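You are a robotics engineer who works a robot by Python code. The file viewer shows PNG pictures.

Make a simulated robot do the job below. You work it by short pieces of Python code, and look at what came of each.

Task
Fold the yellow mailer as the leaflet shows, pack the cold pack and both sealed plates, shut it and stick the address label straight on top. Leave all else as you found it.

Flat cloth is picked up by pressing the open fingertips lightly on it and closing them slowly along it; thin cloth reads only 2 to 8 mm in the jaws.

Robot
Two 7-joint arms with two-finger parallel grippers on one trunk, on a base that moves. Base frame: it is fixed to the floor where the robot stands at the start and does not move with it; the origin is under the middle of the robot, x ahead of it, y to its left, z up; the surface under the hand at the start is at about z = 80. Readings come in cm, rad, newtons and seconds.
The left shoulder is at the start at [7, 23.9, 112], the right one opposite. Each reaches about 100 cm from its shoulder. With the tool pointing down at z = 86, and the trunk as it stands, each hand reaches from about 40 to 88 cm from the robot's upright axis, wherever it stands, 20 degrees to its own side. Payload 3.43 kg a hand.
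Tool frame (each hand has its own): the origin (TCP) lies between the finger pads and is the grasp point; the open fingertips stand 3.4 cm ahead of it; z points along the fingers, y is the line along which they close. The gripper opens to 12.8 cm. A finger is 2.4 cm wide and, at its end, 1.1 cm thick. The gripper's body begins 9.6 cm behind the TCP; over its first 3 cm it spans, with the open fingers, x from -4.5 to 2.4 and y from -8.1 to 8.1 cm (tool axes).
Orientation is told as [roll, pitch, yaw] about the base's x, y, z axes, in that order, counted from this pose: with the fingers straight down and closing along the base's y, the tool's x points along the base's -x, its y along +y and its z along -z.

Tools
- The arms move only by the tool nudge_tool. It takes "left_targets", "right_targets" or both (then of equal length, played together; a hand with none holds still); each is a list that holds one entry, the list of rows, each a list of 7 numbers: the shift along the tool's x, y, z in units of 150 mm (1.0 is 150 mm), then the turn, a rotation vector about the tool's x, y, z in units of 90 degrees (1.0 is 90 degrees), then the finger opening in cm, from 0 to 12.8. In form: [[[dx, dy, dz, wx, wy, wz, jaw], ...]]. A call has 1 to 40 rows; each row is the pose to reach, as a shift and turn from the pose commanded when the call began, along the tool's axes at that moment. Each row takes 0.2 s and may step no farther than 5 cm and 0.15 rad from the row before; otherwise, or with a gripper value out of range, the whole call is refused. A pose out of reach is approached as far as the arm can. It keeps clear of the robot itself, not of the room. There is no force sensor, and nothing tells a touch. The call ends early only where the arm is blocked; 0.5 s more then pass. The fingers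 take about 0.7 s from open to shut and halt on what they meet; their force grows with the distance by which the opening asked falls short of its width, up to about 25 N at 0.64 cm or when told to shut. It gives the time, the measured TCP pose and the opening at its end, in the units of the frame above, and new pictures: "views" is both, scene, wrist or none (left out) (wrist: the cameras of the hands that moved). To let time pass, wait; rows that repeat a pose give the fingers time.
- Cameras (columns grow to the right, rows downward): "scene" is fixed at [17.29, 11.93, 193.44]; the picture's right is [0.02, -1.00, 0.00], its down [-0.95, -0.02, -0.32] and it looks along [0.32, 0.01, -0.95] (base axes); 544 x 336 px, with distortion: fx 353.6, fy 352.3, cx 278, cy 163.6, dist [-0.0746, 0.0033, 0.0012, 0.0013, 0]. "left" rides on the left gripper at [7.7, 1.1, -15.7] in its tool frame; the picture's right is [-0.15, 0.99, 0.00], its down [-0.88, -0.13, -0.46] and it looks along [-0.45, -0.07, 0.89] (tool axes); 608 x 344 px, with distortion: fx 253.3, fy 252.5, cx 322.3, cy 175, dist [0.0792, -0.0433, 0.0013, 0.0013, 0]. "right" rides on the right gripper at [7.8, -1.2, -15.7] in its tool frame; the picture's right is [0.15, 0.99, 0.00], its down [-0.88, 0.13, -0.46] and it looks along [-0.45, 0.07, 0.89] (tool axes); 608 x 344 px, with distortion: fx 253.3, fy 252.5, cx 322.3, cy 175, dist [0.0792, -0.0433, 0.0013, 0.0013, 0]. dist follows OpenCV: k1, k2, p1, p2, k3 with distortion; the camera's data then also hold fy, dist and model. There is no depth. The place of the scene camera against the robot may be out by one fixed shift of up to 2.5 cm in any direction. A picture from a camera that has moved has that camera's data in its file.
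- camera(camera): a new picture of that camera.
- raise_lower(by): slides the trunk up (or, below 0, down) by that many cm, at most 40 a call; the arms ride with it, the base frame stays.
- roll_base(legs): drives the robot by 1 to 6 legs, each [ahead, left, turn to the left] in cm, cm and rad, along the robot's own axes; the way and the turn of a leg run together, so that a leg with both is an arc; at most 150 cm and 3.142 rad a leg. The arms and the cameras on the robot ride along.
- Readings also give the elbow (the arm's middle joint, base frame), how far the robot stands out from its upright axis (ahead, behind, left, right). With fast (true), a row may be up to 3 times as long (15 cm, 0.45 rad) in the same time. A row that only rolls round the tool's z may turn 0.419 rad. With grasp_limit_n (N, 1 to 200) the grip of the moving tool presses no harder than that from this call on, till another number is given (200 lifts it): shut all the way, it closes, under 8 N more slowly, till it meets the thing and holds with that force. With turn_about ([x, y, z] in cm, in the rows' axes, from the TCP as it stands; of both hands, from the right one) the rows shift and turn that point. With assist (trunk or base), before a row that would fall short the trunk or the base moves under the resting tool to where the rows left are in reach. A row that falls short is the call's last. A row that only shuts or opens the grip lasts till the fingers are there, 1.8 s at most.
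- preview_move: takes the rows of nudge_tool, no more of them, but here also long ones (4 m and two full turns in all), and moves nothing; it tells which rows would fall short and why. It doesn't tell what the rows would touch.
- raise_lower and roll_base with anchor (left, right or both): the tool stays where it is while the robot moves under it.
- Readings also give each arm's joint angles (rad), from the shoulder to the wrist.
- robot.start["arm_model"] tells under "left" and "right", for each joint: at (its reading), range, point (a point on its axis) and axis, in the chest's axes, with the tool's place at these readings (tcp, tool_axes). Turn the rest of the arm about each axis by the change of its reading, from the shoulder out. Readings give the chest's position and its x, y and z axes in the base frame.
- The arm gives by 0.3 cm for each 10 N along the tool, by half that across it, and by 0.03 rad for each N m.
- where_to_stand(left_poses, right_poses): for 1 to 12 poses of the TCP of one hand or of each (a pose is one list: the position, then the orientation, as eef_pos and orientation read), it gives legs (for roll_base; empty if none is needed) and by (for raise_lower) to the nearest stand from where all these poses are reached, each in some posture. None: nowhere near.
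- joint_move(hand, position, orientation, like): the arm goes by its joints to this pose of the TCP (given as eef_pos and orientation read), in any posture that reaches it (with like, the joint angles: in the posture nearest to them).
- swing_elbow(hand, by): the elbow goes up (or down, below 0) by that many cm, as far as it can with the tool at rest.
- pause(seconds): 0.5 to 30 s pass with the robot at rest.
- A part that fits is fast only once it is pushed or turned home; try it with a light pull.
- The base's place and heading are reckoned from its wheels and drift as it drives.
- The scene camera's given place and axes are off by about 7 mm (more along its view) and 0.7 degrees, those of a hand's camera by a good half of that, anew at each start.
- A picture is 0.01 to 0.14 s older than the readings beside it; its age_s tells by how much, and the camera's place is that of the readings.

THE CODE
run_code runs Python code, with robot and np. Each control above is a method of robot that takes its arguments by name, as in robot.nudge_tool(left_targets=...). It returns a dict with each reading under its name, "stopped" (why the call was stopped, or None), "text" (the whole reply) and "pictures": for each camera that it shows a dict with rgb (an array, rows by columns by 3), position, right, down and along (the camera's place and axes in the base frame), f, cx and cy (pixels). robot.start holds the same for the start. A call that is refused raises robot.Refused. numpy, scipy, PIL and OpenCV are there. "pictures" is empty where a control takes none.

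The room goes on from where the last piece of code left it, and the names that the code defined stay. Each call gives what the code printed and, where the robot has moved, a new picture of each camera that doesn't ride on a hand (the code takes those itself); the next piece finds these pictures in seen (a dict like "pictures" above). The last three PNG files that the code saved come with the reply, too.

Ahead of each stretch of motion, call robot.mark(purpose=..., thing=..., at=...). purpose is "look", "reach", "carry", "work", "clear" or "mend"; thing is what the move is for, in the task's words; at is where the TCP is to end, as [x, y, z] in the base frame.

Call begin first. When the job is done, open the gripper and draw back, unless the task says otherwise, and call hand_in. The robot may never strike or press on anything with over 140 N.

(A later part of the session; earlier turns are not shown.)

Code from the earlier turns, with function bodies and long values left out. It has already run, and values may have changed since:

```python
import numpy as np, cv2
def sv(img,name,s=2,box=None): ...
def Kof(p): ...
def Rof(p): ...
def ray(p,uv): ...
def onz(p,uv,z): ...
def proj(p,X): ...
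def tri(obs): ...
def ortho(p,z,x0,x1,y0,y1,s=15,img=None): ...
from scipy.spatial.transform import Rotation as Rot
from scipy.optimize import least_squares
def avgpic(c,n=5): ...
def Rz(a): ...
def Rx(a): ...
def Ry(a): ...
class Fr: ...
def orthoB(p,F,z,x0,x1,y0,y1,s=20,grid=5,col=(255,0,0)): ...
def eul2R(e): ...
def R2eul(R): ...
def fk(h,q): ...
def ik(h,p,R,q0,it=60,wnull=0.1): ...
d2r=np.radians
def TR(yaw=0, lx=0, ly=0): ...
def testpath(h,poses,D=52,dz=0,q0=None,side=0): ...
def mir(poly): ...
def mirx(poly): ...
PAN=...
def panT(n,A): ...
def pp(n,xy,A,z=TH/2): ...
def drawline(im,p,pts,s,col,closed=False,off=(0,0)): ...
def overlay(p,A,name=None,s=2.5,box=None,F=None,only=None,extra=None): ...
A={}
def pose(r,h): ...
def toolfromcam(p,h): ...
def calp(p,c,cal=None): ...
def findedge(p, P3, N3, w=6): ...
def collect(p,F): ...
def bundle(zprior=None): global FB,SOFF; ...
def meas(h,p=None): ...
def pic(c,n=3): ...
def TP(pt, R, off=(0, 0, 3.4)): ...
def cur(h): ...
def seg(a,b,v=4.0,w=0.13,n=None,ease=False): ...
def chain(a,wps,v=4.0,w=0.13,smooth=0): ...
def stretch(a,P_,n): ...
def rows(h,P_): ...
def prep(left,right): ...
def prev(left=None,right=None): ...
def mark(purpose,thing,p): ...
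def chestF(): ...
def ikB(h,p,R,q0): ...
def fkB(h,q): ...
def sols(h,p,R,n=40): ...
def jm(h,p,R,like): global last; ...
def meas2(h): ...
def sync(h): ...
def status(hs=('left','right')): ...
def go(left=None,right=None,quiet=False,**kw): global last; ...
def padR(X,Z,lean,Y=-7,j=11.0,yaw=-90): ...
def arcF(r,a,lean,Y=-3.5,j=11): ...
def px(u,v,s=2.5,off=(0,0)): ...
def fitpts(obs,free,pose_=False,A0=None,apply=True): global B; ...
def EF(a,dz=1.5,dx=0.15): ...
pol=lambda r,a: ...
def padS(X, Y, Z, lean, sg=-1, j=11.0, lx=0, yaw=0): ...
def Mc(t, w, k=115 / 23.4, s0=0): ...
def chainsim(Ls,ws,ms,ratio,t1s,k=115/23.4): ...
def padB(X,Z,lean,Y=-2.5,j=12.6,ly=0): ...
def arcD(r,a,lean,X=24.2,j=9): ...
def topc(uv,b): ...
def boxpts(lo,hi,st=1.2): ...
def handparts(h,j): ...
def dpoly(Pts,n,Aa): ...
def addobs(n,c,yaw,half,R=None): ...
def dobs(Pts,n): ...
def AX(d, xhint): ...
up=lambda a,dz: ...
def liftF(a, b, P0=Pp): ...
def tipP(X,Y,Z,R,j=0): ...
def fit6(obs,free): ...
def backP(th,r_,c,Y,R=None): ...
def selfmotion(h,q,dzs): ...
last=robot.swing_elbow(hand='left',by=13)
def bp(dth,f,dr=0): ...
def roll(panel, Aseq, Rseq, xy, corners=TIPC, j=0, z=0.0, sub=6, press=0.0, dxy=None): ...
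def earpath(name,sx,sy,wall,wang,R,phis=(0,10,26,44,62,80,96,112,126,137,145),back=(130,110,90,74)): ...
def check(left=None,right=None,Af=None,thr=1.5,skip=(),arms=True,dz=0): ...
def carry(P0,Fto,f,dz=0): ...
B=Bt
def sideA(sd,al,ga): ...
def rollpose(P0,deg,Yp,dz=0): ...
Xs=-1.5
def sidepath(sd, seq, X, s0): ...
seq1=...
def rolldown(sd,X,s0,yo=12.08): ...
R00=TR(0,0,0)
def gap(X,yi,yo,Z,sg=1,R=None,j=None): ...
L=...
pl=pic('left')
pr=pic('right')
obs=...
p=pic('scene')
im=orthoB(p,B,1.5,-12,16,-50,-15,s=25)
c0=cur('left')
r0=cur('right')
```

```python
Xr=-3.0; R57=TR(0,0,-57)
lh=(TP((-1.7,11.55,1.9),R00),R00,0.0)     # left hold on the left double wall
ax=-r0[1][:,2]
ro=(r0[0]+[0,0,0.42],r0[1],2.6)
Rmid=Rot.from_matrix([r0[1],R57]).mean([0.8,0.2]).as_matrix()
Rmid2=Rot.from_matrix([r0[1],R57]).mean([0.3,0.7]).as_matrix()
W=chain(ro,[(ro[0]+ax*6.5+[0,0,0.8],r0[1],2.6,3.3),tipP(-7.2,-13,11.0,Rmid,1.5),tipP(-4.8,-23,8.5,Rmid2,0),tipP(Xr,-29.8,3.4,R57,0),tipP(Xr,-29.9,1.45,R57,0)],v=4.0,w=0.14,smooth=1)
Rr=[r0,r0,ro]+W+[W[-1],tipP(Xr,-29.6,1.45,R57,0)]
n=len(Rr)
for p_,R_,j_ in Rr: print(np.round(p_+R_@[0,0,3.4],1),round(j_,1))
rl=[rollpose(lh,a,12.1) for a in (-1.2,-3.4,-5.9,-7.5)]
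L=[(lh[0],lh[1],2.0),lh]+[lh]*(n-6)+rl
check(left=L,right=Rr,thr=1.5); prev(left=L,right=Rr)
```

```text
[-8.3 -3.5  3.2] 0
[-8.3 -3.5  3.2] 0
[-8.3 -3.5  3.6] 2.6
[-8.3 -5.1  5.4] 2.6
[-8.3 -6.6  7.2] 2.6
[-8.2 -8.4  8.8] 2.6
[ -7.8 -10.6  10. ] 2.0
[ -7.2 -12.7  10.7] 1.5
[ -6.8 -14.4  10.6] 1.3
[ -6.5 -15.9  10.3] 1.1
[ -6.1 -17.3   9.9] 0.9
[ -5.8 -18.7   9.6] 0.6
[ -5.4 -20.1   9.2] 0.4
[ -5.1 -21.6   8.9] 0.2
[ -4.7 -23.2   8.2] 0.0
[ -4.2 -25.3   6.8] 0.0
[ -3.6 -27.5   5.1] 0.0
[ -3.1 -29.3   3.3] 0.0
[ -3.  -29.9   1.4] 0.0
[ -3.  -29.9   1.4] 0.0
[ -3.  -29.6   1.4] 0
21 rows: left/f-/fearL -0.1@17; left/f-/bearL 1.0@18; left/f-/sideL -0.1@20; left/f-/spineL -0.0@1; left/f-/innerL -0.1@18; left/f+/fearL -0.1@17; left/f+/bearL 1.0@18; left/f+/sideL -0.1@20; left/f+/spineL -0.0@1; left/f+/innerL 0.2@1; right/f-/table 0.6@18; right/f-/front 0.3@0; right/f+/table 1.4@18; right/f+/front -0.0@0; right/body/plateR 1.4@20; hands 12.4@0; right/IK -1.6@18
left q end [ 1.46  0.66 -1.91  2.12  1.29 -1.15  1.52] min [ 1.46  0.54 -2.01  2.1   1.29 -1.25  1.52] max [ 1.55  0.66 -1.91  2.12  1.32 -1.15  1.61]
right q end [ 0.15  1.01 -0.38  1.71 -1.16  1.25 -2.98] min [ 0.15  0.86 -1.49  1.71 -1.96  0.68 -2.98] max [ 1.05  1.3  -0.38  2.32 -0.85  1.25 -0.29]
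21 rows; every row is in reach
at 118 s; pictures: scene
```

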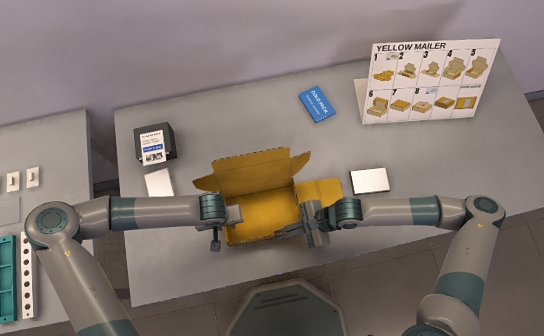

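```python
def sidepath(sd,seq,X,s0,yaw=0):
    sg=1 if sd=='L' else -1; f=sg*(1 if yaw==0 else -1)
    As=[sideA(sd,a,g) for a,g,l,j in seq]; Rs=[TR(yaw,0,sg*l) for a,g,l,j in seq]
    P_=roll('inner'+sd,As,Rs,(X,sg*(20.18+s0)),corners=[np.array([0,-f*0.97,3.37]),np.array([0,-f*0.05,3.37])])
    return [(p_+R_@[0,f*q[3]/2,0],R_,q[3]) for (p_,R_,_),q in zip(P_,seq)],As
def wayR(yaw):
    R57=TR(yaw,0,-57)
    Rmid=Rot.from_matrix([r0[1],R57]).mean([0.8,0.2]).as_matrix()
    Rmid2=Rot.from_matrix([r0[1],R57]).mean([0.3,0.7]).as_matrix()
    W=chain(ro,[(ro[0]+ax*6.5+[0,0,0.8],r0[1],2.6,3.3),tipP(-7.2,-13,11.0,Rmid,1.5),tipP(-4.8,-23,8.5,Rmid2,0),tipP(Xr,-29.8,3.4,R57,0),tipP(Xr,-29.9,1.45,R57,0)],v=4.0,w=0.14,smooth=1)
    return [r0,r0,ro]+W+[W[-1],tipP(Xr,-29.6,1.45,R57,0)]
for yaw in (0,180):
    Rr=wayR(yaw); S,As_=sidepath('R',seq1,Xr,5.6,yaw)
    full=Rr+[tipP(Xr,-25.8,1.45,TR(yaw,0,-57))]+S+[(TP((Xr,-11.6,2.1),TR(yaw,0,5)),TR(yaw,0,5),1.0)]
    print('yaw',yaw); check(right=full,thr=2.5,skip=('left','innerR','sideR','spineR','fearR','bearR')); prev(right=full)
    q=np.array(last['right_joint angles'])
    for i,(p_,R_,j_) in enumerate(full):
        q,e1,e2,pts=ikB('right',p_,R_,q)
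        if i%3==0: print(i,np.round(q,2),round(e1,2))
```

```text
innerR end contact [ -3.  -25.8]
yaw 0
34 rows: right/f-/table 0.6@18; right/f-/plateR 1.6@18; right/f-/base 1.9@33; right/f-/front 0.3@0; right/f+/table 1.4@18; right/f+/plateR 1.9@18; right/f+/base 1.7@33; right/f+/front -0.0@0; right/body/plateR 1.3@21; hands 7.8@33; right/IK -1.6@18
right q end [ 1.01  0.5  -1.33  2.1  -2.03  1.85 -1.65] min [ 0.15  0.5  -1.49  1.71 -2.03  0.68 -2.98] max [ 1.05  1.3  -0.37  2.32 -0.85  1.88 -0.29]
34 rows; every row is in reach
0 [ 0.87  0.86 -1.42  2.24 -1.96  0.78 -0.32] 0.0
3 [ 0.9   0.9  -1.4   2.28 -1.9   0.8  -0.33] 0.0
6 [ 0.97  1.07 -1.36  2.32 -1.68  0.78 -0.6 ] 0.0
9 [ 0.93  1.2  -1.33  2.25 -1.43  0.72 -1.3 ] 0.0
12 [ 0.83  1.27 -1.26  2.14 -1.17  0.72 -2.02] 0.0
15 [ 0.27  1.16 -0.57  1.95 -1.14  1.03 -2.6 ] 0.0
18 [ 0.07  0.78 -0.05  1.71 -1.37  1.54 -2.96] 0.0
21 [ 0.08  0.74 -0.09  1.78 -1.42  1.49 -2.88] 0.0
24 [ 0.23  0.87 -0.24  2.02 -1.41  1.39 -2.56] 0.0
27 [ 0.78  0.95 -0.85  2.22 -1.61  1.31 -2.08] 0.0
30 [ 1.33  0.74 -1.5   2.24 -1.74  1.37 -1.66] 0.0
33 [ 1.41  0.49 -1.83  2.1  -1.86  1.45 -1.49] 0.0
innerR end contact [ -3.  -25.8]
yaw 180
34 rows: right/f-/table 1.4@18; right/f-/plateR 1.9@18; right/f-/base 1.7@33; right/f-/front 0.3@0; right/f+/table 0.6@18; right/f+/plateR 1.6@18; right/f+/base 1.9@33; right/f+/front -0.0@0; right/body/plateR 1.3@21; right/cam/lid 2.2@33; right/cam/dustR 2.3@33; hands 7.8@33
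right q end [ 1.42  0.49 -1.85  2.1  -1.86  1.43  1.65] min [ 0.84  0.49 -1.85  1.71 -1.96  0.74 -0.4 ] max [ 1.51  1.28 -1.4   2.32 -0.69  1.43  1.65]
34 rows; every row is in reach
0 [ 0.87  0.86 -1.42  2.24 -1.96  0.78 -0.32] 0.0
3 [ 0.9   0.9  -1.4   2.28 -1.9   0.8  -0.33] 0.0
6 [ 0.97  1.06 -1.34  2.31 -1.63  0.81 -0.4 ] 0.0
9 [ 0.95  1.17 -1.31  2.2  -1.33  0.8  -0.36] 0.0
12 [ 0.9   1.23 -1.3   2.08 -1.1   0.82 -0.27] 0.0
15 [ 0.84  1.27 -1.31  1.92 -0.88  0.86 -0.18] 0.0
18 [ 0.76  1.25 -1.32  1.71 -0.73  0.91 -0.19] 0.0
21 [ 0.78  1.21 -1.34  1.78 -0.79  0.83 -0.09] 0.0
24 [ 0.99  1.24 -1.38  2.03 -1.03  0.8   0.34] 0.0
27 [ 1.25  1.06 -1.47  2.22 -1.52  0.97  1.06] 0.0
30 [ 1.39  0.74 -1.57  2.24 -1.73  1.32  1.49] 0.0
33 [ 1.4   0.49 -1.82  2.1  -1.86  1.46  1.65] 0.0
at 118 s; pictures: scene
```

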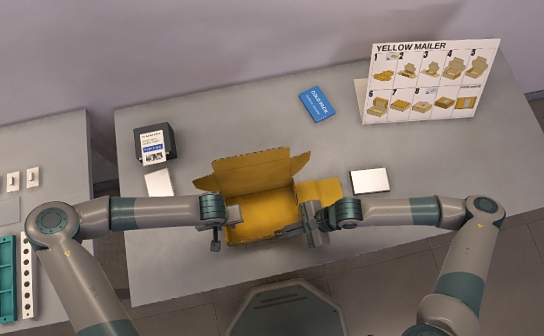

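```python
Xr=-3.5; R57=TR(180,0,-57)
Rr=wayR(180); n=len(Rr)
L=[(lh[0],lh[1],2.0),lh]+[lh]*(n-6)+rl
check(left=L,right=Rr,thr=1.5,skip=('fearL','bearL','sideL','spineL','innerL'))
mark('reach','right side flap of the mailer',Rr[-1][0]); go(left=L,right=Rr)
p=pic('scene'); overlay(p,A,'s.png',s=4,box=(150,120,370,270))
pr=pic('right'); pl=pic('left')
ed=rollpose((np.zeros(3),np.eye(3),0),-7.5,12.1)
ex=[pp(n_,np.r_[np.array(PAN[n_][3]),np.array(PAN[n_][3])[:1]],A)@ed[1].T+ed[0] for n_ in ('innerR','sideR','back','front','lid')]
overlay(pr,A,'r.png',only=[],extra=ex); overlay(pl,A,'l.png',only=[],extra=ex)
```

```text
21 rows: right/f-/table 1.4@18; right/f-/front 0.3@0; right/f+/table 0.6@18; right/f+/front -0.0@0; right/body/plateR 1.4@20; hands 12.4@0
left q end [ 1.46  0.66 -1.91  2.12  1.29 -1.15  1.52] min [ 1.46  0.54 -2.01  2.1   1.29 -1.25  1.52] max [ 1.55  0.66 -1.91  2.12  1.32 -1.15  1.61]
right q end [ 0.83  1.26 -1.43  1.73 -0.69  0.88 -0.22] min [ 0.83  0.86 -1.49  1.72 -1.96  0.74 -0.4 ] max [ 1.04  1.29 -1.4   2.32 -0.69  0.88 -0.2 ]
left tcp [-1.63 12.32  5.24] cam-cmd [ 0.07  0.07 -0.09] eef-cmd [ 0.15  0.12 -0.05] rot [-0.008 -0.004 -0.001] jaw 0.88 q [ 1.55  0.64 -2.01  2.13  1.3  -1.07  1.55]
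right tcp [ -3.35 -32.05   3.49] cam-cmd [0.15 0.4  0.18] eef-cmd [0.49 0.24 0.19] rot [ 0.009 -0.009  0.001] jaw 0.0 q [ 0.82  1.26 -1.4   1.73 -0.69  0.88 -0.22]
at 124 s; pictures: scene, s.png, r.png, l.png
```

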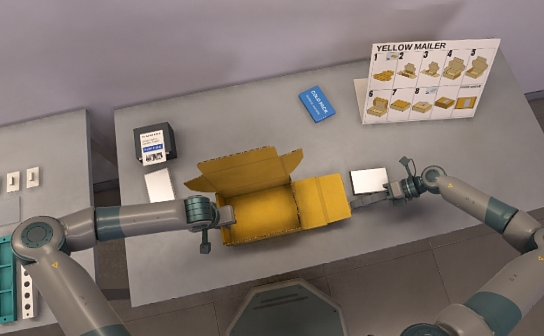

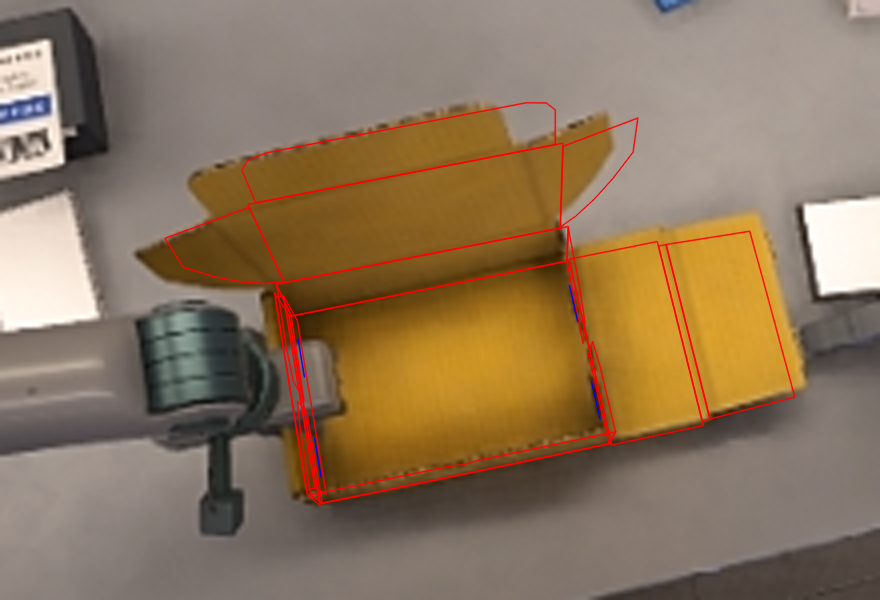

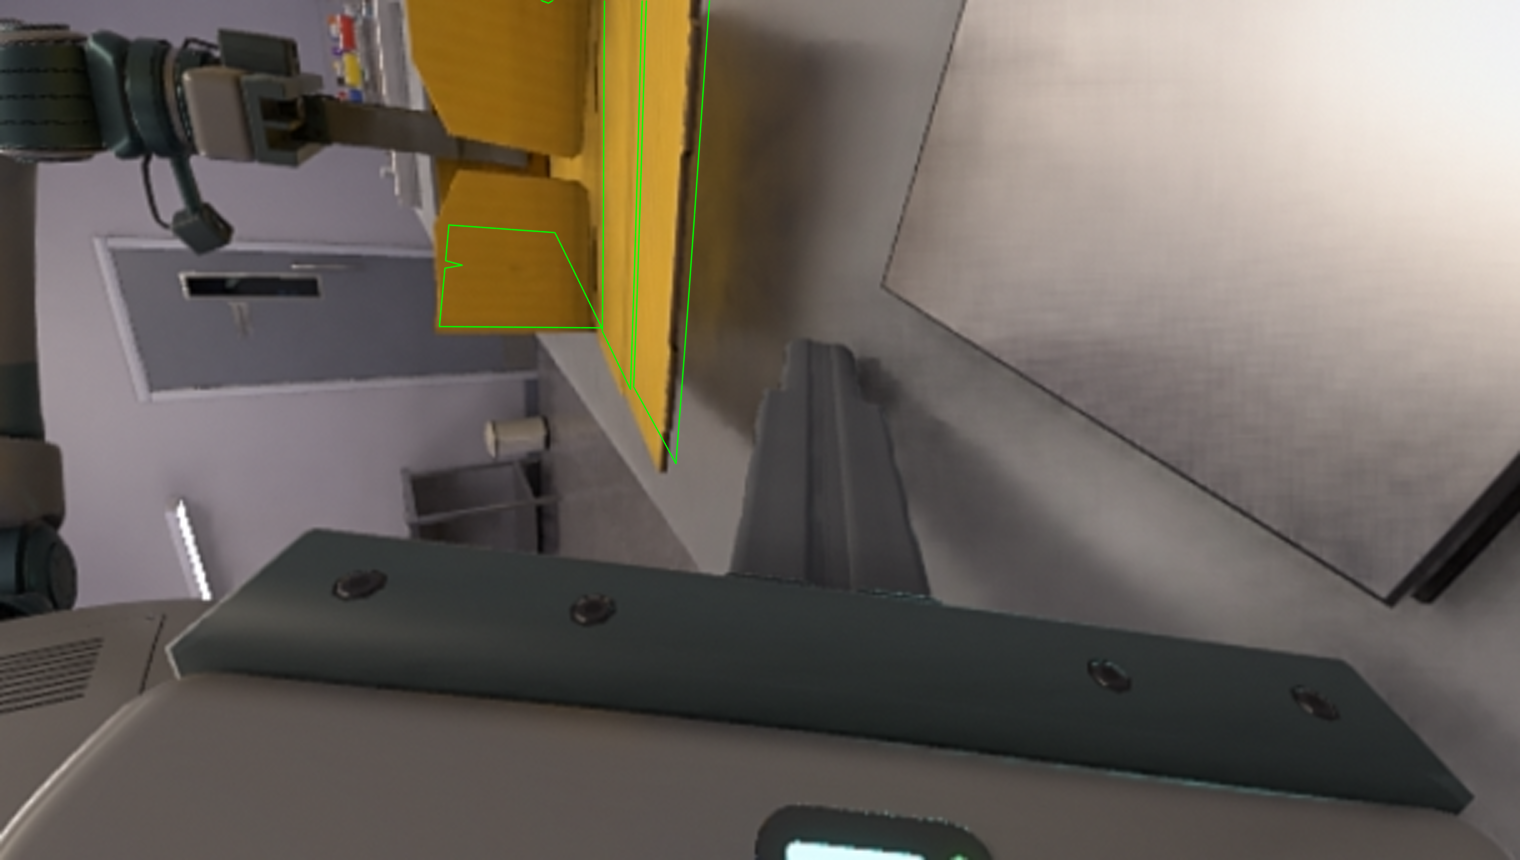

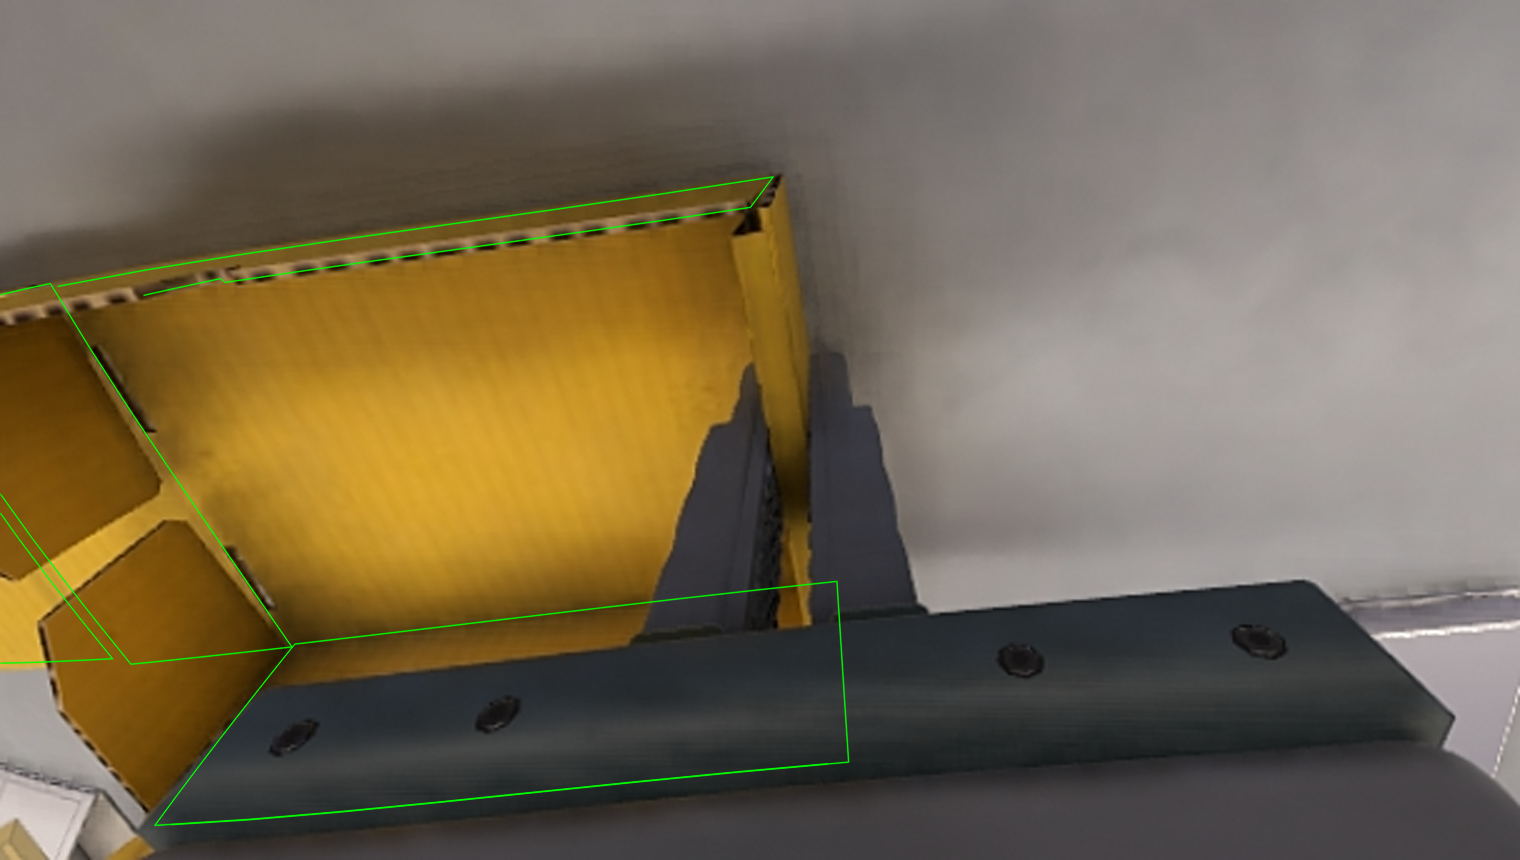

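```python
seq2=[(25,32,57,0),(34,43,55,0),(44,55,52,0),(54,69,47,0),(63,83,42,1.0),(71,98,35,2.2),(78,113,28,3.5),(83,128,21,4.8),(87,143,14,6.1),(89,158,7,7.4),(90,170,2,8.2),(90,182,0,8.2),(90,194,0,8.2),(90,206,0,8.2)]
S2,As1=sidepath('R',seq2,Xr,5.6,180)
offs=np.linspace(1,0.3,len(S2))
S2=[(p_+f*np.array([-0.1,-0.25,-0.1]),R_,j_) for (p_,R_,j_),f in zip(S2,offs)]
ins=[tipP(Xr,-28.6,1.35,R57),tipP(Xr,-27.1,1.35,R57)]+[tipP(Xr,-26.05,1.35,R57)]*3+[tipP(Xr,-25.95,1.9,R57),tipP(Xr,-25.55,3.4,R57)]
Rr=ins+S2
lh2=rollpose(lh,0.8,12.1,-0.15)
L=[rollpose(lh,a,12.1) for a in (-7.5,-7.5,-6.5,-4.0,-1.4)]+[lh2]
for p_,R_,j_ in Rr: print(np.round(p_+R_@[0,-j_/2,3.4],1),np.round(p_+R_@[0,j_/2,3.4],1),j_)
check(left=L,right=Rr,Af=lambda i: As1[i-len(ins)] if i>=len(ins) else {},thr=2.0,skip=('fearL','bearL','sideL','spineL','innerL')); prev(left=L,right=Rr)
```

```text
innerR end contact [ -3.5 -24.9]
[ -3.5 -28.6   1.4] [ -3.5 -28.6   1.4] 0
[ -3.5 -27.1   1.4] [ -3.5 -27.1   1.4] 0
[ -3.5 -26.    1.4] [ -3.5 -26.    1.4] 0
[ -3.5 -26.    1.4] [ -3.5 -26.    1.4] 0
[ -3.5 -26.    1.4] [ -3.5 -26.    1.4] 0
[ -3.5 -26.    1.9] [ -3.5 -26.    1.9] 0
[ -3.5 -25.6   3.4] [ -3.5 -25.6   3.4] 0
[ -3.6 -25.    5.6] [ -3.6 -25.    5.6] 0
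[ -3.6 -23.7   7.6] [ -3.6 -23.7   7.6] 0
[ -3.6 -21.9   9.6] [ -3.6 -21.9   9.6] 0
[ -3.6 -19.7  11.3] [ -3.6 -19.7  11.3] 0
[ -3.6 -17.3  12.4] [ -3.6 -18.   11.7] 1.0
[ -3.6 -14.8  12.9] [ -3.6 -16.6  11.7] 2.2
[ -3.6 -12.4  12.9] [ -3.6 -15.5  11.3] 3.5
[ -3.6 -10.4  12.4] [ -3.6 -14.8  10.7] 4.8
[-3.6 -8.7 11.5] [ -3.6 -14.6  10. ] 6.1
[-3.6 -7.6 10.4] [ -3.6 -14.9   9.5] 7.4
[-3.5 -7.1  9.3] [ -3.5 -15.3   9. ] 8.2
[-3.5 -6.9  8.1] [ -3.5 -15.1   8.1] 8.2
[-3.5 -6.9  7.1] [ -3.5 -15.1   7.1] 8.2
[-3.5 -7.2  6.1] [ -3.5 -15.4   6.1] 8.2
21 rows: left/f-/table 1.7@5; left/f-/base 1.4@5; left/f+/table 1.7@5; left/f+/base 1.5@5; right/f-/table 1.4@0; right/f-/innerR -0.1@20; right/f+/table 0.5@0; right/f+/innerR 0.2@2; right/body/plateR 1.2@0; hands 8.6@18
left q end [ 1.5   0.55 -1.94  2.09  1.31 -1.26  1.6 ] min [ 1.5   0.55 -1.98  2.09  1.3  -1.26  1.53] max [ 1.53  0.65 -1.94  2.12  1.31 -1.09  1.6 ]
right q end [ 1.46  0.55 -1.76  2.17 -1.79  1.43  1.64] min [ 0.83  0.55 -1.76  1.75 -1.79  0.78 -0.18] max [ 1.49  1.27 -1.42  2.26 -0.71  1.44  1.65]
21 rows; every row is in reach
at 124 s; pictures: scene
```

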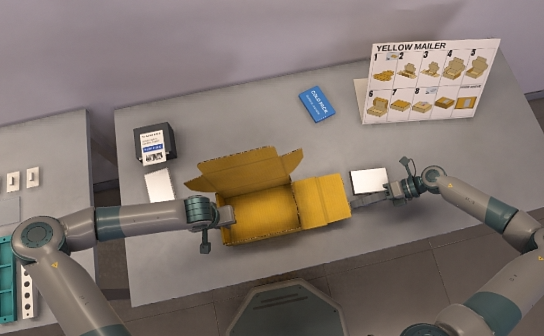

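```python
mark('work','right side wall of the mailer',Rr[-1][0]); go(left=L,right=Rr)
A.update(As1[-1])
p=pic('scene'); overlay(p,A,'s.png',s=4,box=(150,120,370,270))
pr=pic('right'); pl=pic('left')
overlay(pr,A,'r.png',only=['base','sideR','spineR','innerR','front','back']); overlay(pl,A,'l.png',only=['base','sideR','spineR','innerR','front','back'])
```

```text
left tcp [-1.69 11.59  5.34] cam-cmd [0.01 0.11 0.19] eef-cmd [0.15 0.05 0.27] rot [-0.015 -0.007  0.001] jaw 0.88 q [ 1.57  0.53 -2.02  2.11  1.31 -1.18  1.63]
right tcp [ -3.41 -10.94  10.02] cam-cmd [0.12 0.34 0.48] eef-cmd [0.27 0.3  0.51] rot [ 0.012 -0.009 -0.001] jaw 8.23 q [ 1.47  0.56 -1.77  2.19 -1.8   1.41  1.65]
at 128 s; pictures: scene, s.png, r.png, l.png
```

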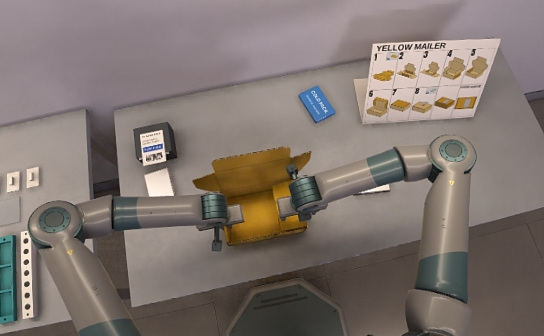

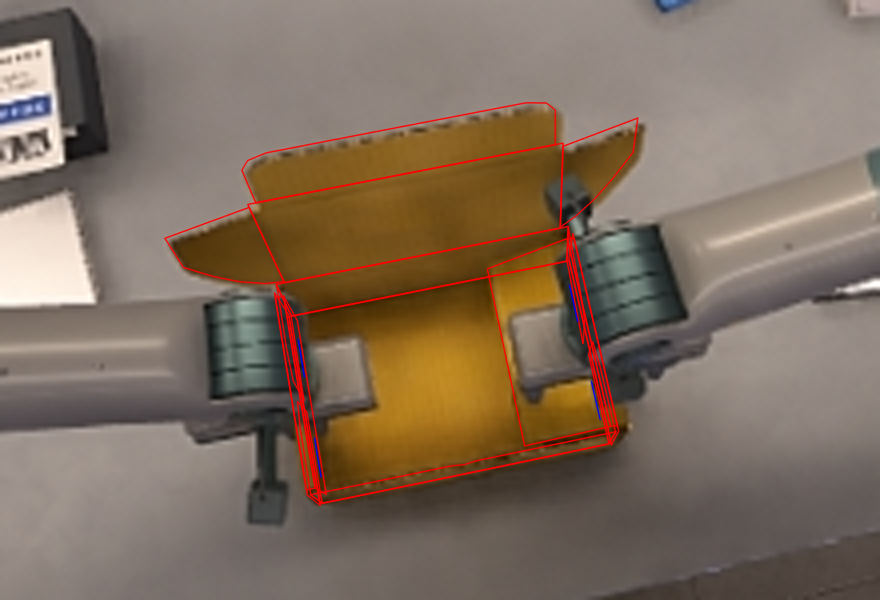

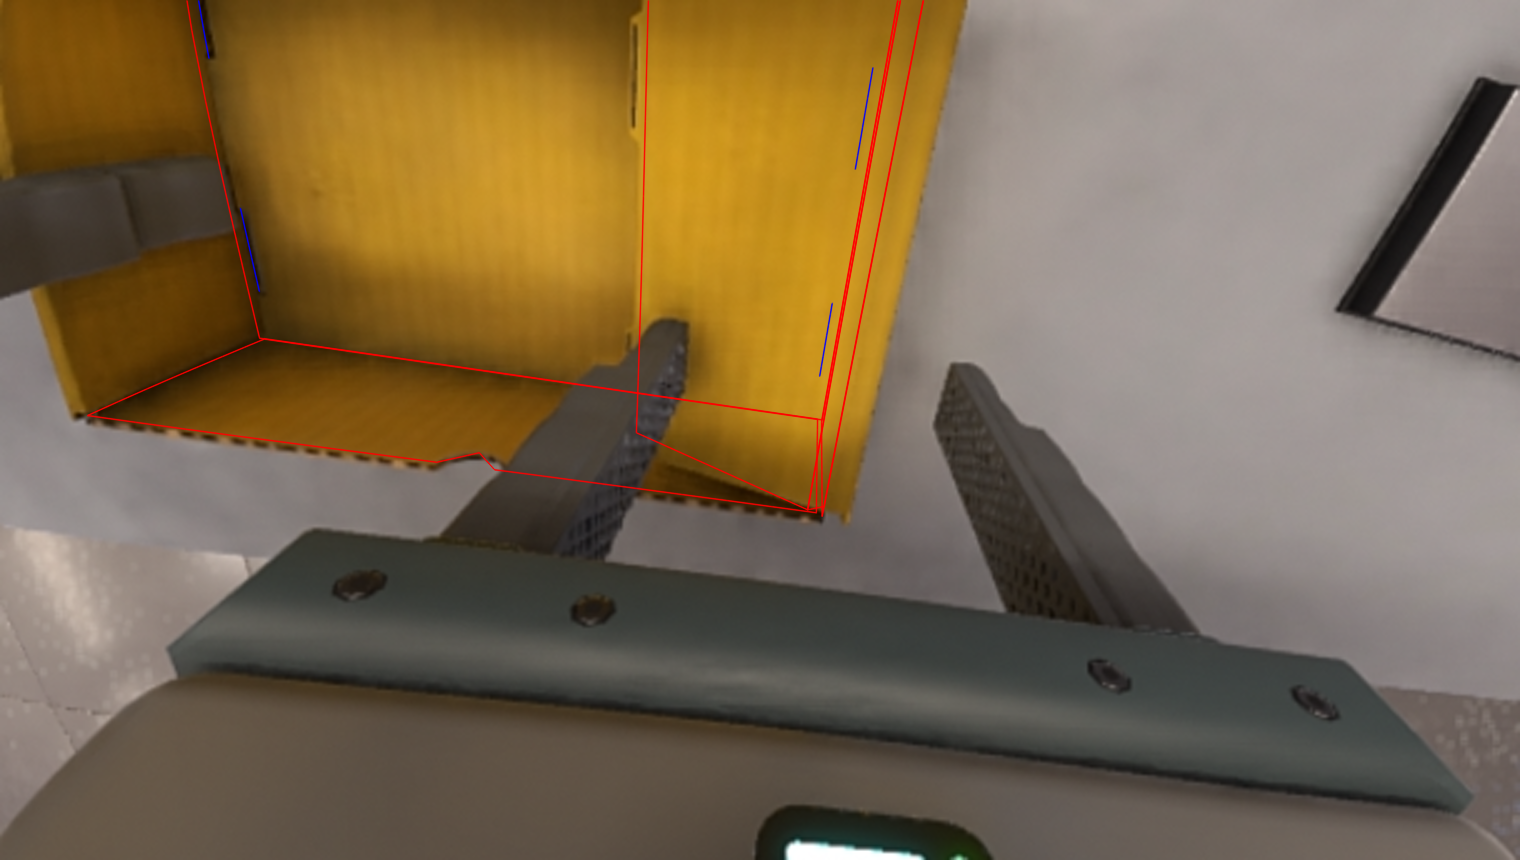

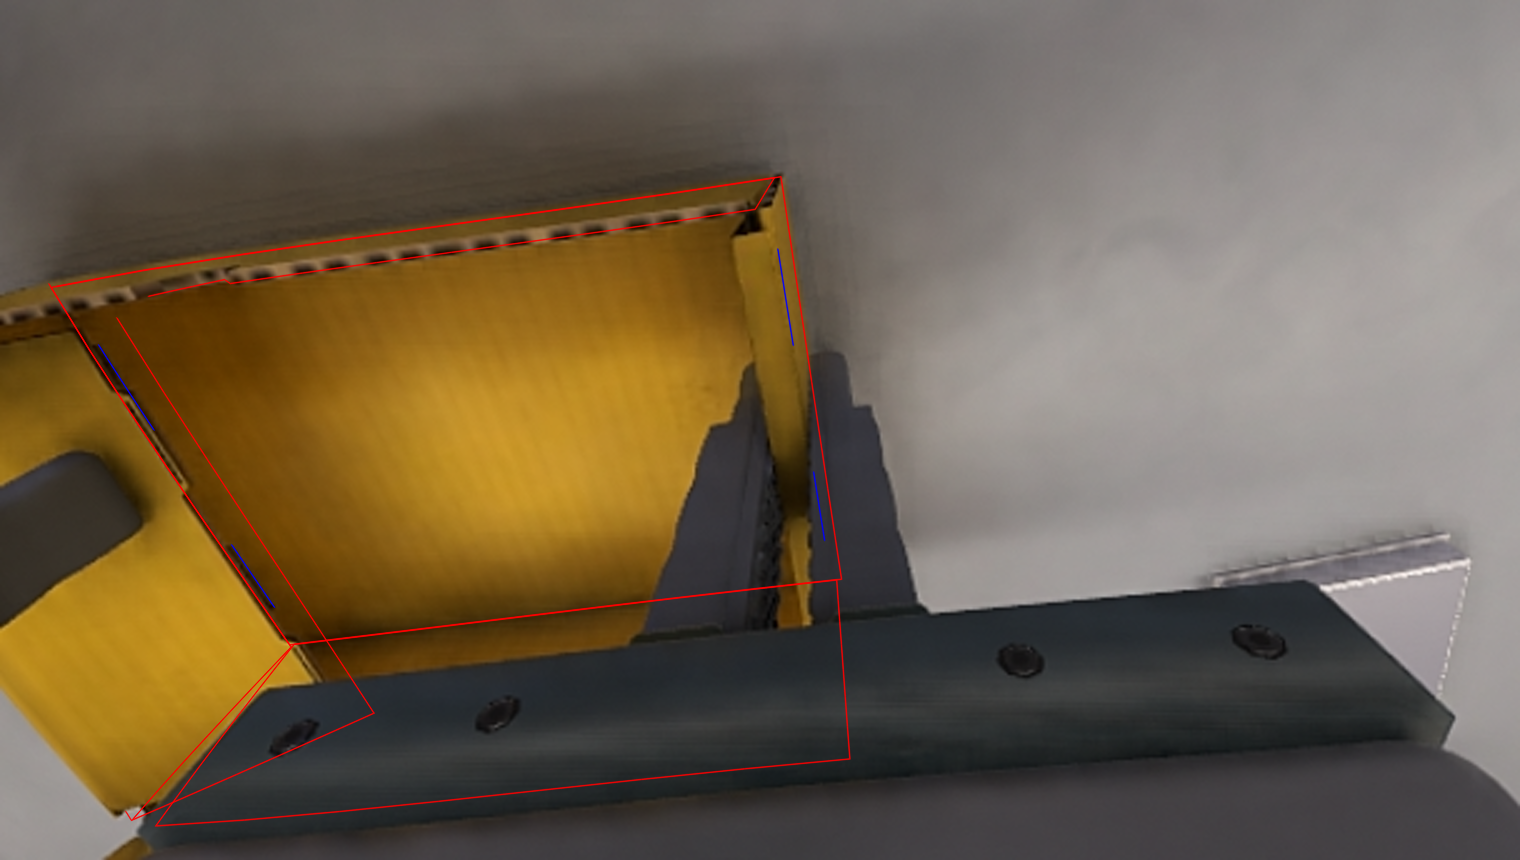

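```python
def fitside(sd,obs,a0=(86,200)):
    def res(v):
        a=dict(A); a.update(sideA(sd,*v)); return np.concatenate([proj(p_,B.w(pp(n_,xy,a,0.05)))-np.array(uv) for p_,n_,xy,uv in obs])
    s=least_squares(res,a0); print(np.round(s.x,1),np.round(s.fun,1)); A.update(sideA(sd,*s.x))
fitside('R',[(pr,'sideR',(-7.94,-19.52),px(848,522)),(pr,'innerR',(2.85,-27.78),px(630,130)),(pr,'innerR',(5.4,-27.78),px(631,19)),(pl,'sideR',(7.94,-19.52),px(116,812)),(pl,'innerR',(-2.85,-27.78),px(188,488)),(pl,'innerR',(2.85,-27.78),px(296,643))])
x,R=meas2('right'); x=B.b(x); R=B.R.T@R
tipi=x+R@[0,-8.23/2,3.4]; tipo=x+R@[0,8.23/2,3.4]; print(np.round(tipi,2),np.round(tipo,2))
Rp_,tp_=panT('innerR',A); print('contact in panel',np.round((tipi-tp_)@Rp_,2))
print('hinges',pp('sideR',(0,-19.52),A),pp('innerR',(0,-20.18),A))
overlay(pr,A,'r.png',s=4,box=(200,0,460,240),only=['sideR','spineR','innerR','fearR','bearR'])
```

```text
[ 85.5 197.3] [-2.6 -1.6  0.2 -0.2  0.4  0.7  0.1  2.5 -0.9 -0.8 -1.  -0.1]
[-3.32 -6.8   6.68] [ -3.33 -15.03   6.58]
contact in panel [-3.320e+00 -2.555e+01  2.000e-02]
hinges [  0.         -12.47895635   7.75174622] [  0.         -11.96444839   8.16335246]
at 128 s; pictures: r.png
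```

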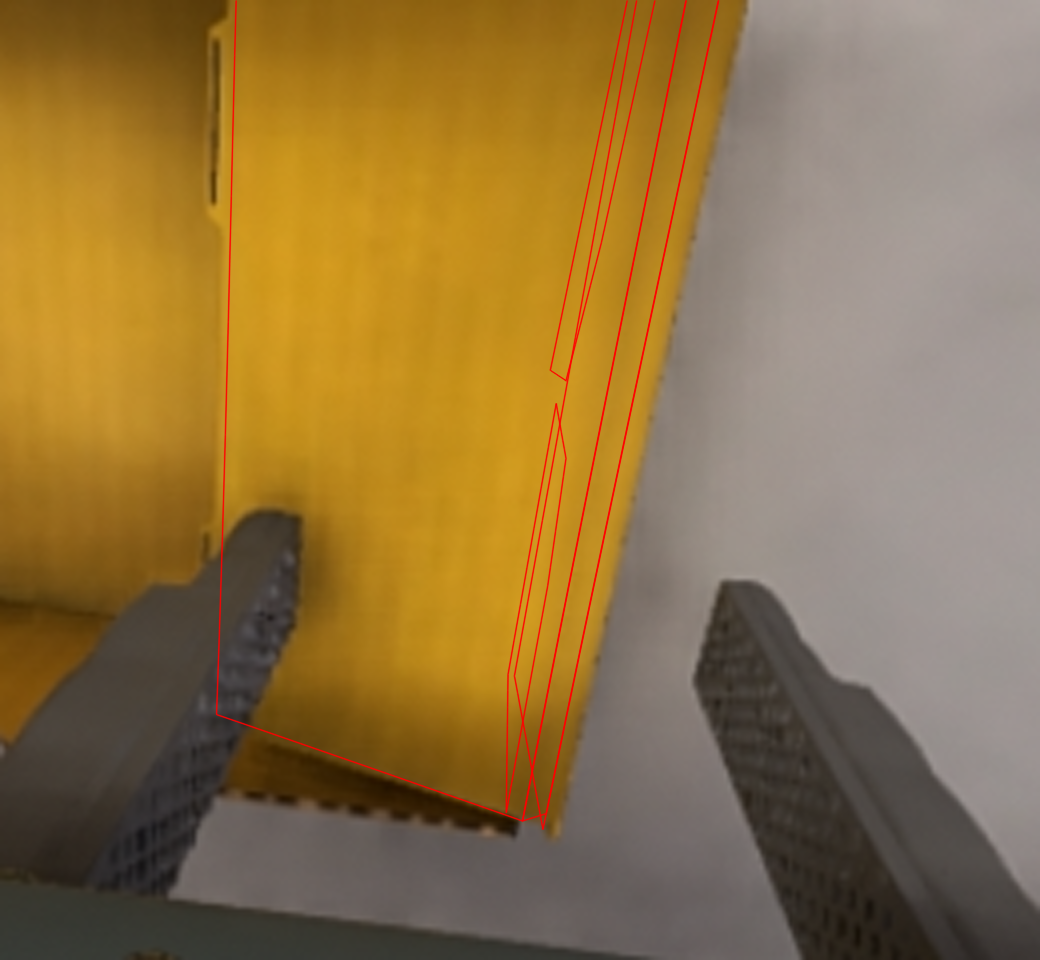

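```python
G=[(6.7,6.15,14.0,0),(6.7,5.6,13.0,1),(6.7,5.0,12.45,2),(6.9,4.2,12.2,3),(7.35,3.4,12.15,4),(7.95,2.7,12.1,5),(8.6,2.25,12.1,5),(9.3,2.1,12.1,5),(10.0,2.15,12.1,4.6),(10.7,2.25,12.1,3.6),(11.2,2.35,12.1,2.0),(11.2,2.42,12.1,0.6),(11.25,2.45,12.1,0)]
offR=np.array([0.1,0.27,0.2])
Rr=[];js=[8.2]
for yi,z,yt,t in G:
    yo=yt+(7.85-z)*np.tan(d2r(t)); j=yo-yi; R_=TR(180,0,t)
    Rr.append((TP((Xr,-yi,z),R_,(0,-j/2,3.4))-offR,R_,js[-1])); js.append(j if j>1.35 else 0)
for p_,R_,j_ in Rr: print(np.round(p_+offR,2),round(j_,2))
check(right=Rr,thr=2.0,skip=('left','innerR','sideR','spineR','fearR','bearR'))
mark('work','right inner panel of the mailer',Rr[-1][0]); go(right=Rr)
A.update(sideA('R',90,270))
pr=pic('right'); pl=pic('left')
sv(pr['rgb'],'r.png',s=4,box=(200,0,460,240)); sv(pl['rgb'],'l.png',s=5,box=(0,90,240,344))
```

```text
[ -3.5  -10.35   9.55] 8.2
[-3.5  -9.81  9.05] 7.3
[-3.5 -9.5  8.5] 6.34
[-3.5  -9.46  7.74] 5.85
[-3.5  -9.66  6.97] 5.49
[-3.5  -9.95  6.29] 5.11
[ -3.5  -10.29   5.81] 4.6
[ -3.5  -10.65   5.63] 3.99
[ -3.5  -11.     5.64] 3.3
[ -3.5  -11.36   5.7 ] 2.56
[ -3.5  -11.63   5.77] 1.75
[ -3.5  -11.64   5.82] 0
[ -3.5  -11.68   5.85] 0
13 rows: right/f-/table 1.8@7; right/f-/base 1.5@7; right/f+/base 1.9@11; hands 6.5@5
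right q end [ 1.4   0.57 -1.82  2.15 -1.88  1.37  1.63] min [ 1.4   0.47 -1.84  2.11 -1.88  1.37  1.63] max [ 1.46  0.57 -1.77  2.17 -1.8   1.45  1.68]
left tcp [-1.7  11.72  5.22] cam-cmd [-0.    0.24  0.08] eef-cmd [0.01 0.22 0.22] rot [-0.015 -0.006 -0.001] jaw 0.86 q [ 1.56  0.53 -2.03  2.1   1.31 -1.18  1.63]
right tcp [ -3.42 -11.54   6.16] cam-cmd [0.18 0.41 0.51] eef-cmd [0.24 0.27 0.52] rot [ 0.019 -0.006 -0.001] jaw 1.65 q [ 1.4   0.57 -1.81  2.15 -1.89  1.36  1.63]
at 132 s; pictures: scene, r.png, l.png
```

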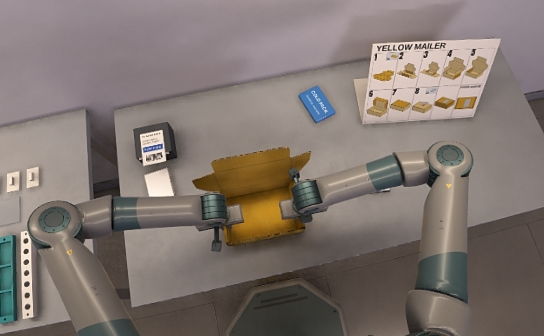

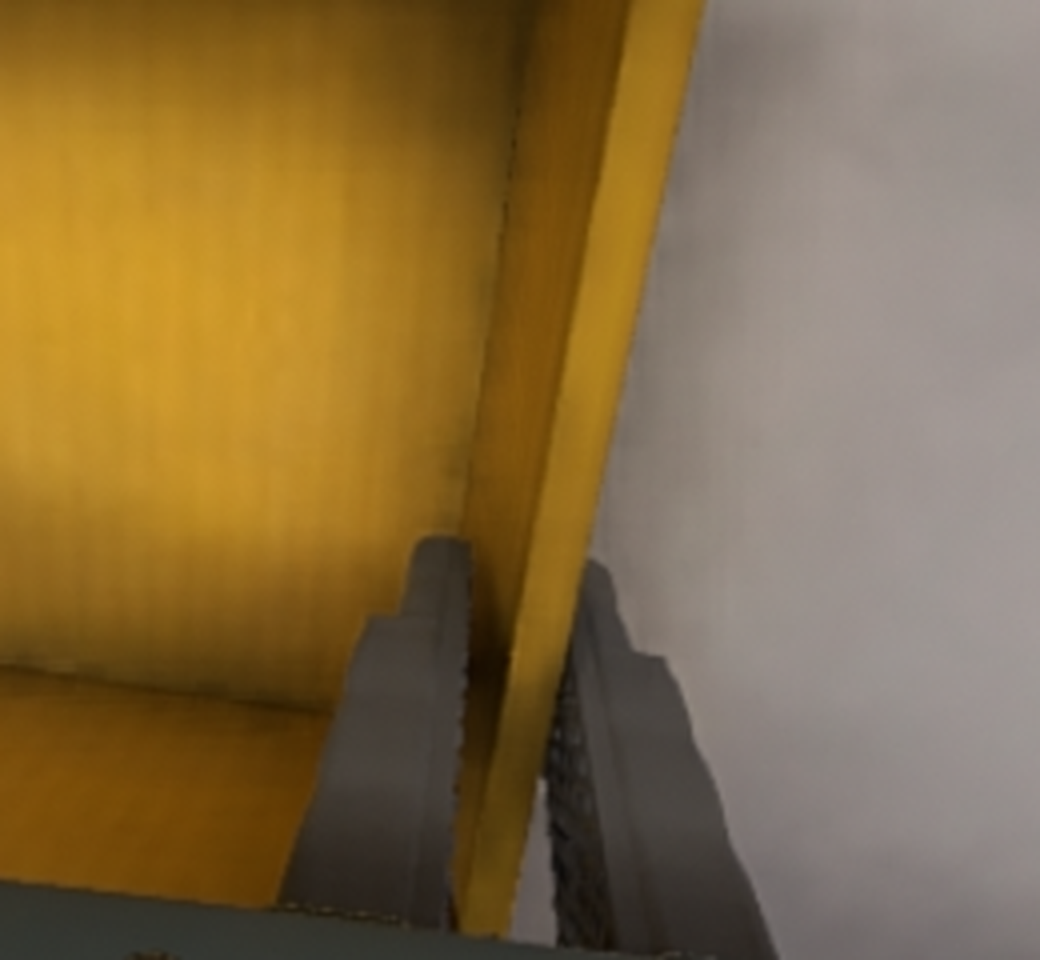

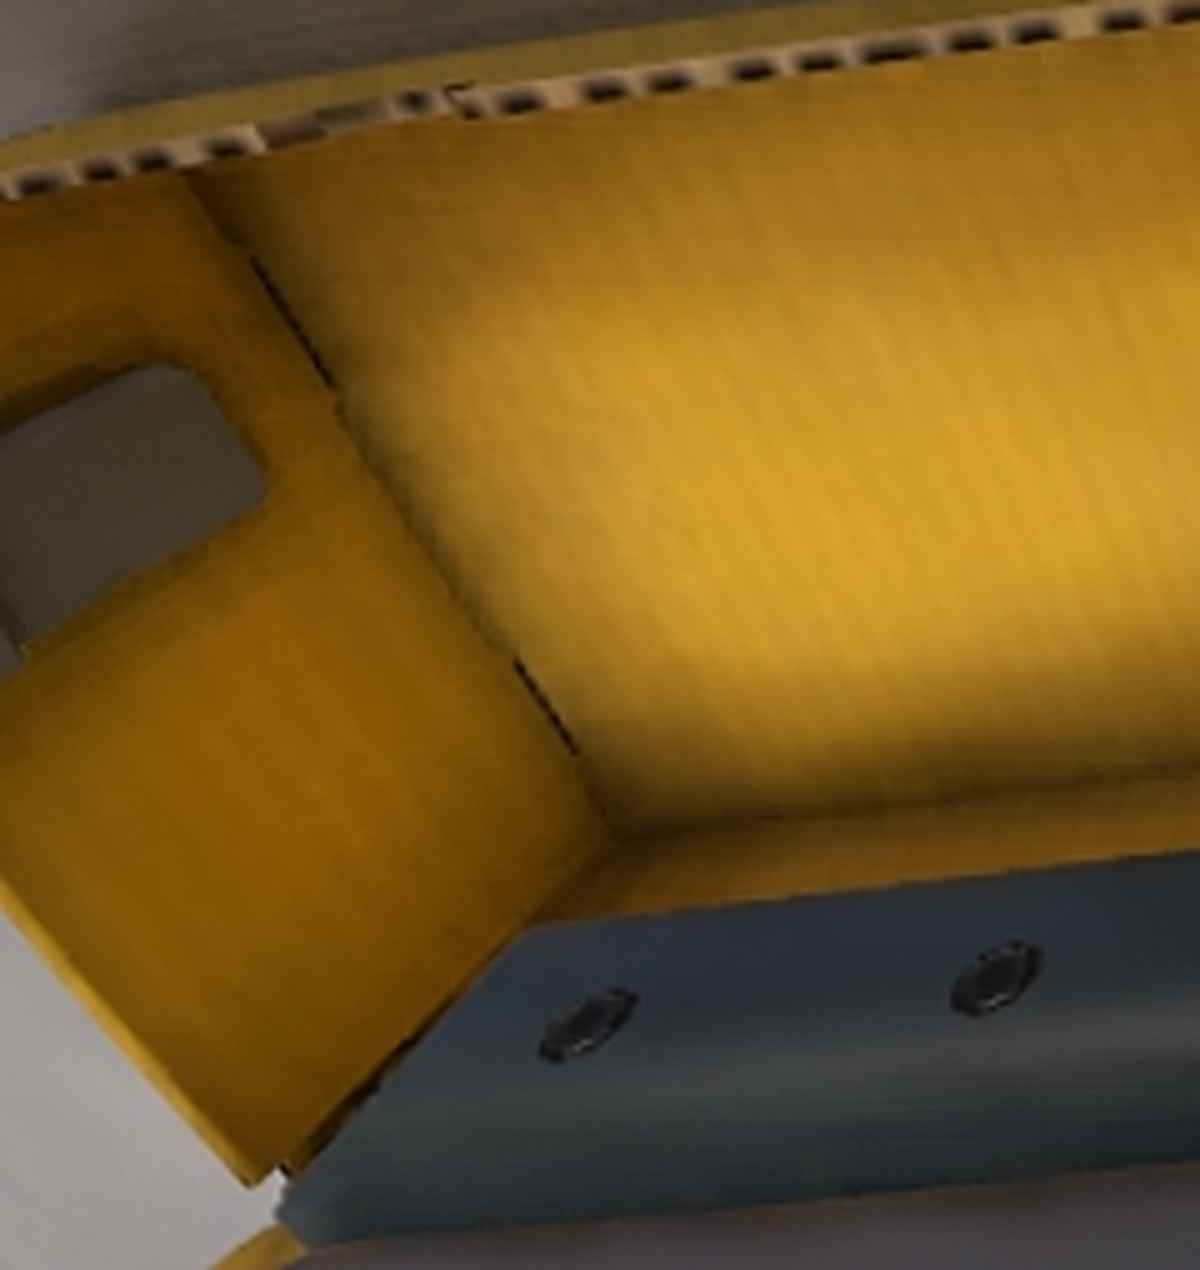

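```python
Rr=[]
for y,z,t,j in ((12.3,2.5,2.5,2.2),(12.33,1.8,4.5,2.2),(12.37,1.05,5.5,2.2),(12.42,1.25,5.5,2.2),(12.62,1.55,5.0,1.7),(12.7,1.8,3.5,0),(12.62,2.0,1.7,0),(12.55,2.15,-0.3,0)):
    R_=TR(180,0,t); Rr.append((TP((Xr-0.1,-y,z),R_),R_,j))
mark('mend','right inner panel of the mailer',Rr[-1][0]); go(right=Rr)
pr=pic('right'); pl=pic('left')
sv(pr['rgb'],'r.png',s=4,box=(200,0,460,240)); sv(pl['rgb'],'l.png',s=5,box=(0,90,240,344))
```

```text
left tcp [-1.75 11.55  5.35] cam-cmd [-0.05  0.08  0.21] eef-cmd [0.02 0.15 0.14] rot [-0.02  -0.007 -0.001] jaw 0.85 q [ 1.56  0.53 -2.03  2.11  1.3  -1.18  1.63]
right tcp [ -3.29 -11.97   5.76] cam-cmd [0.31 0.6  0.21] eef-cmd [0.33 0.56 0.21] rot [-0.005 -0.009 -0.   ] jaw 0.87 q [ 1.4   0.57 -1.81  2.15 -1.9   1.38  1.63]
at 134 s; pictures: scene, r.png, l.png
```

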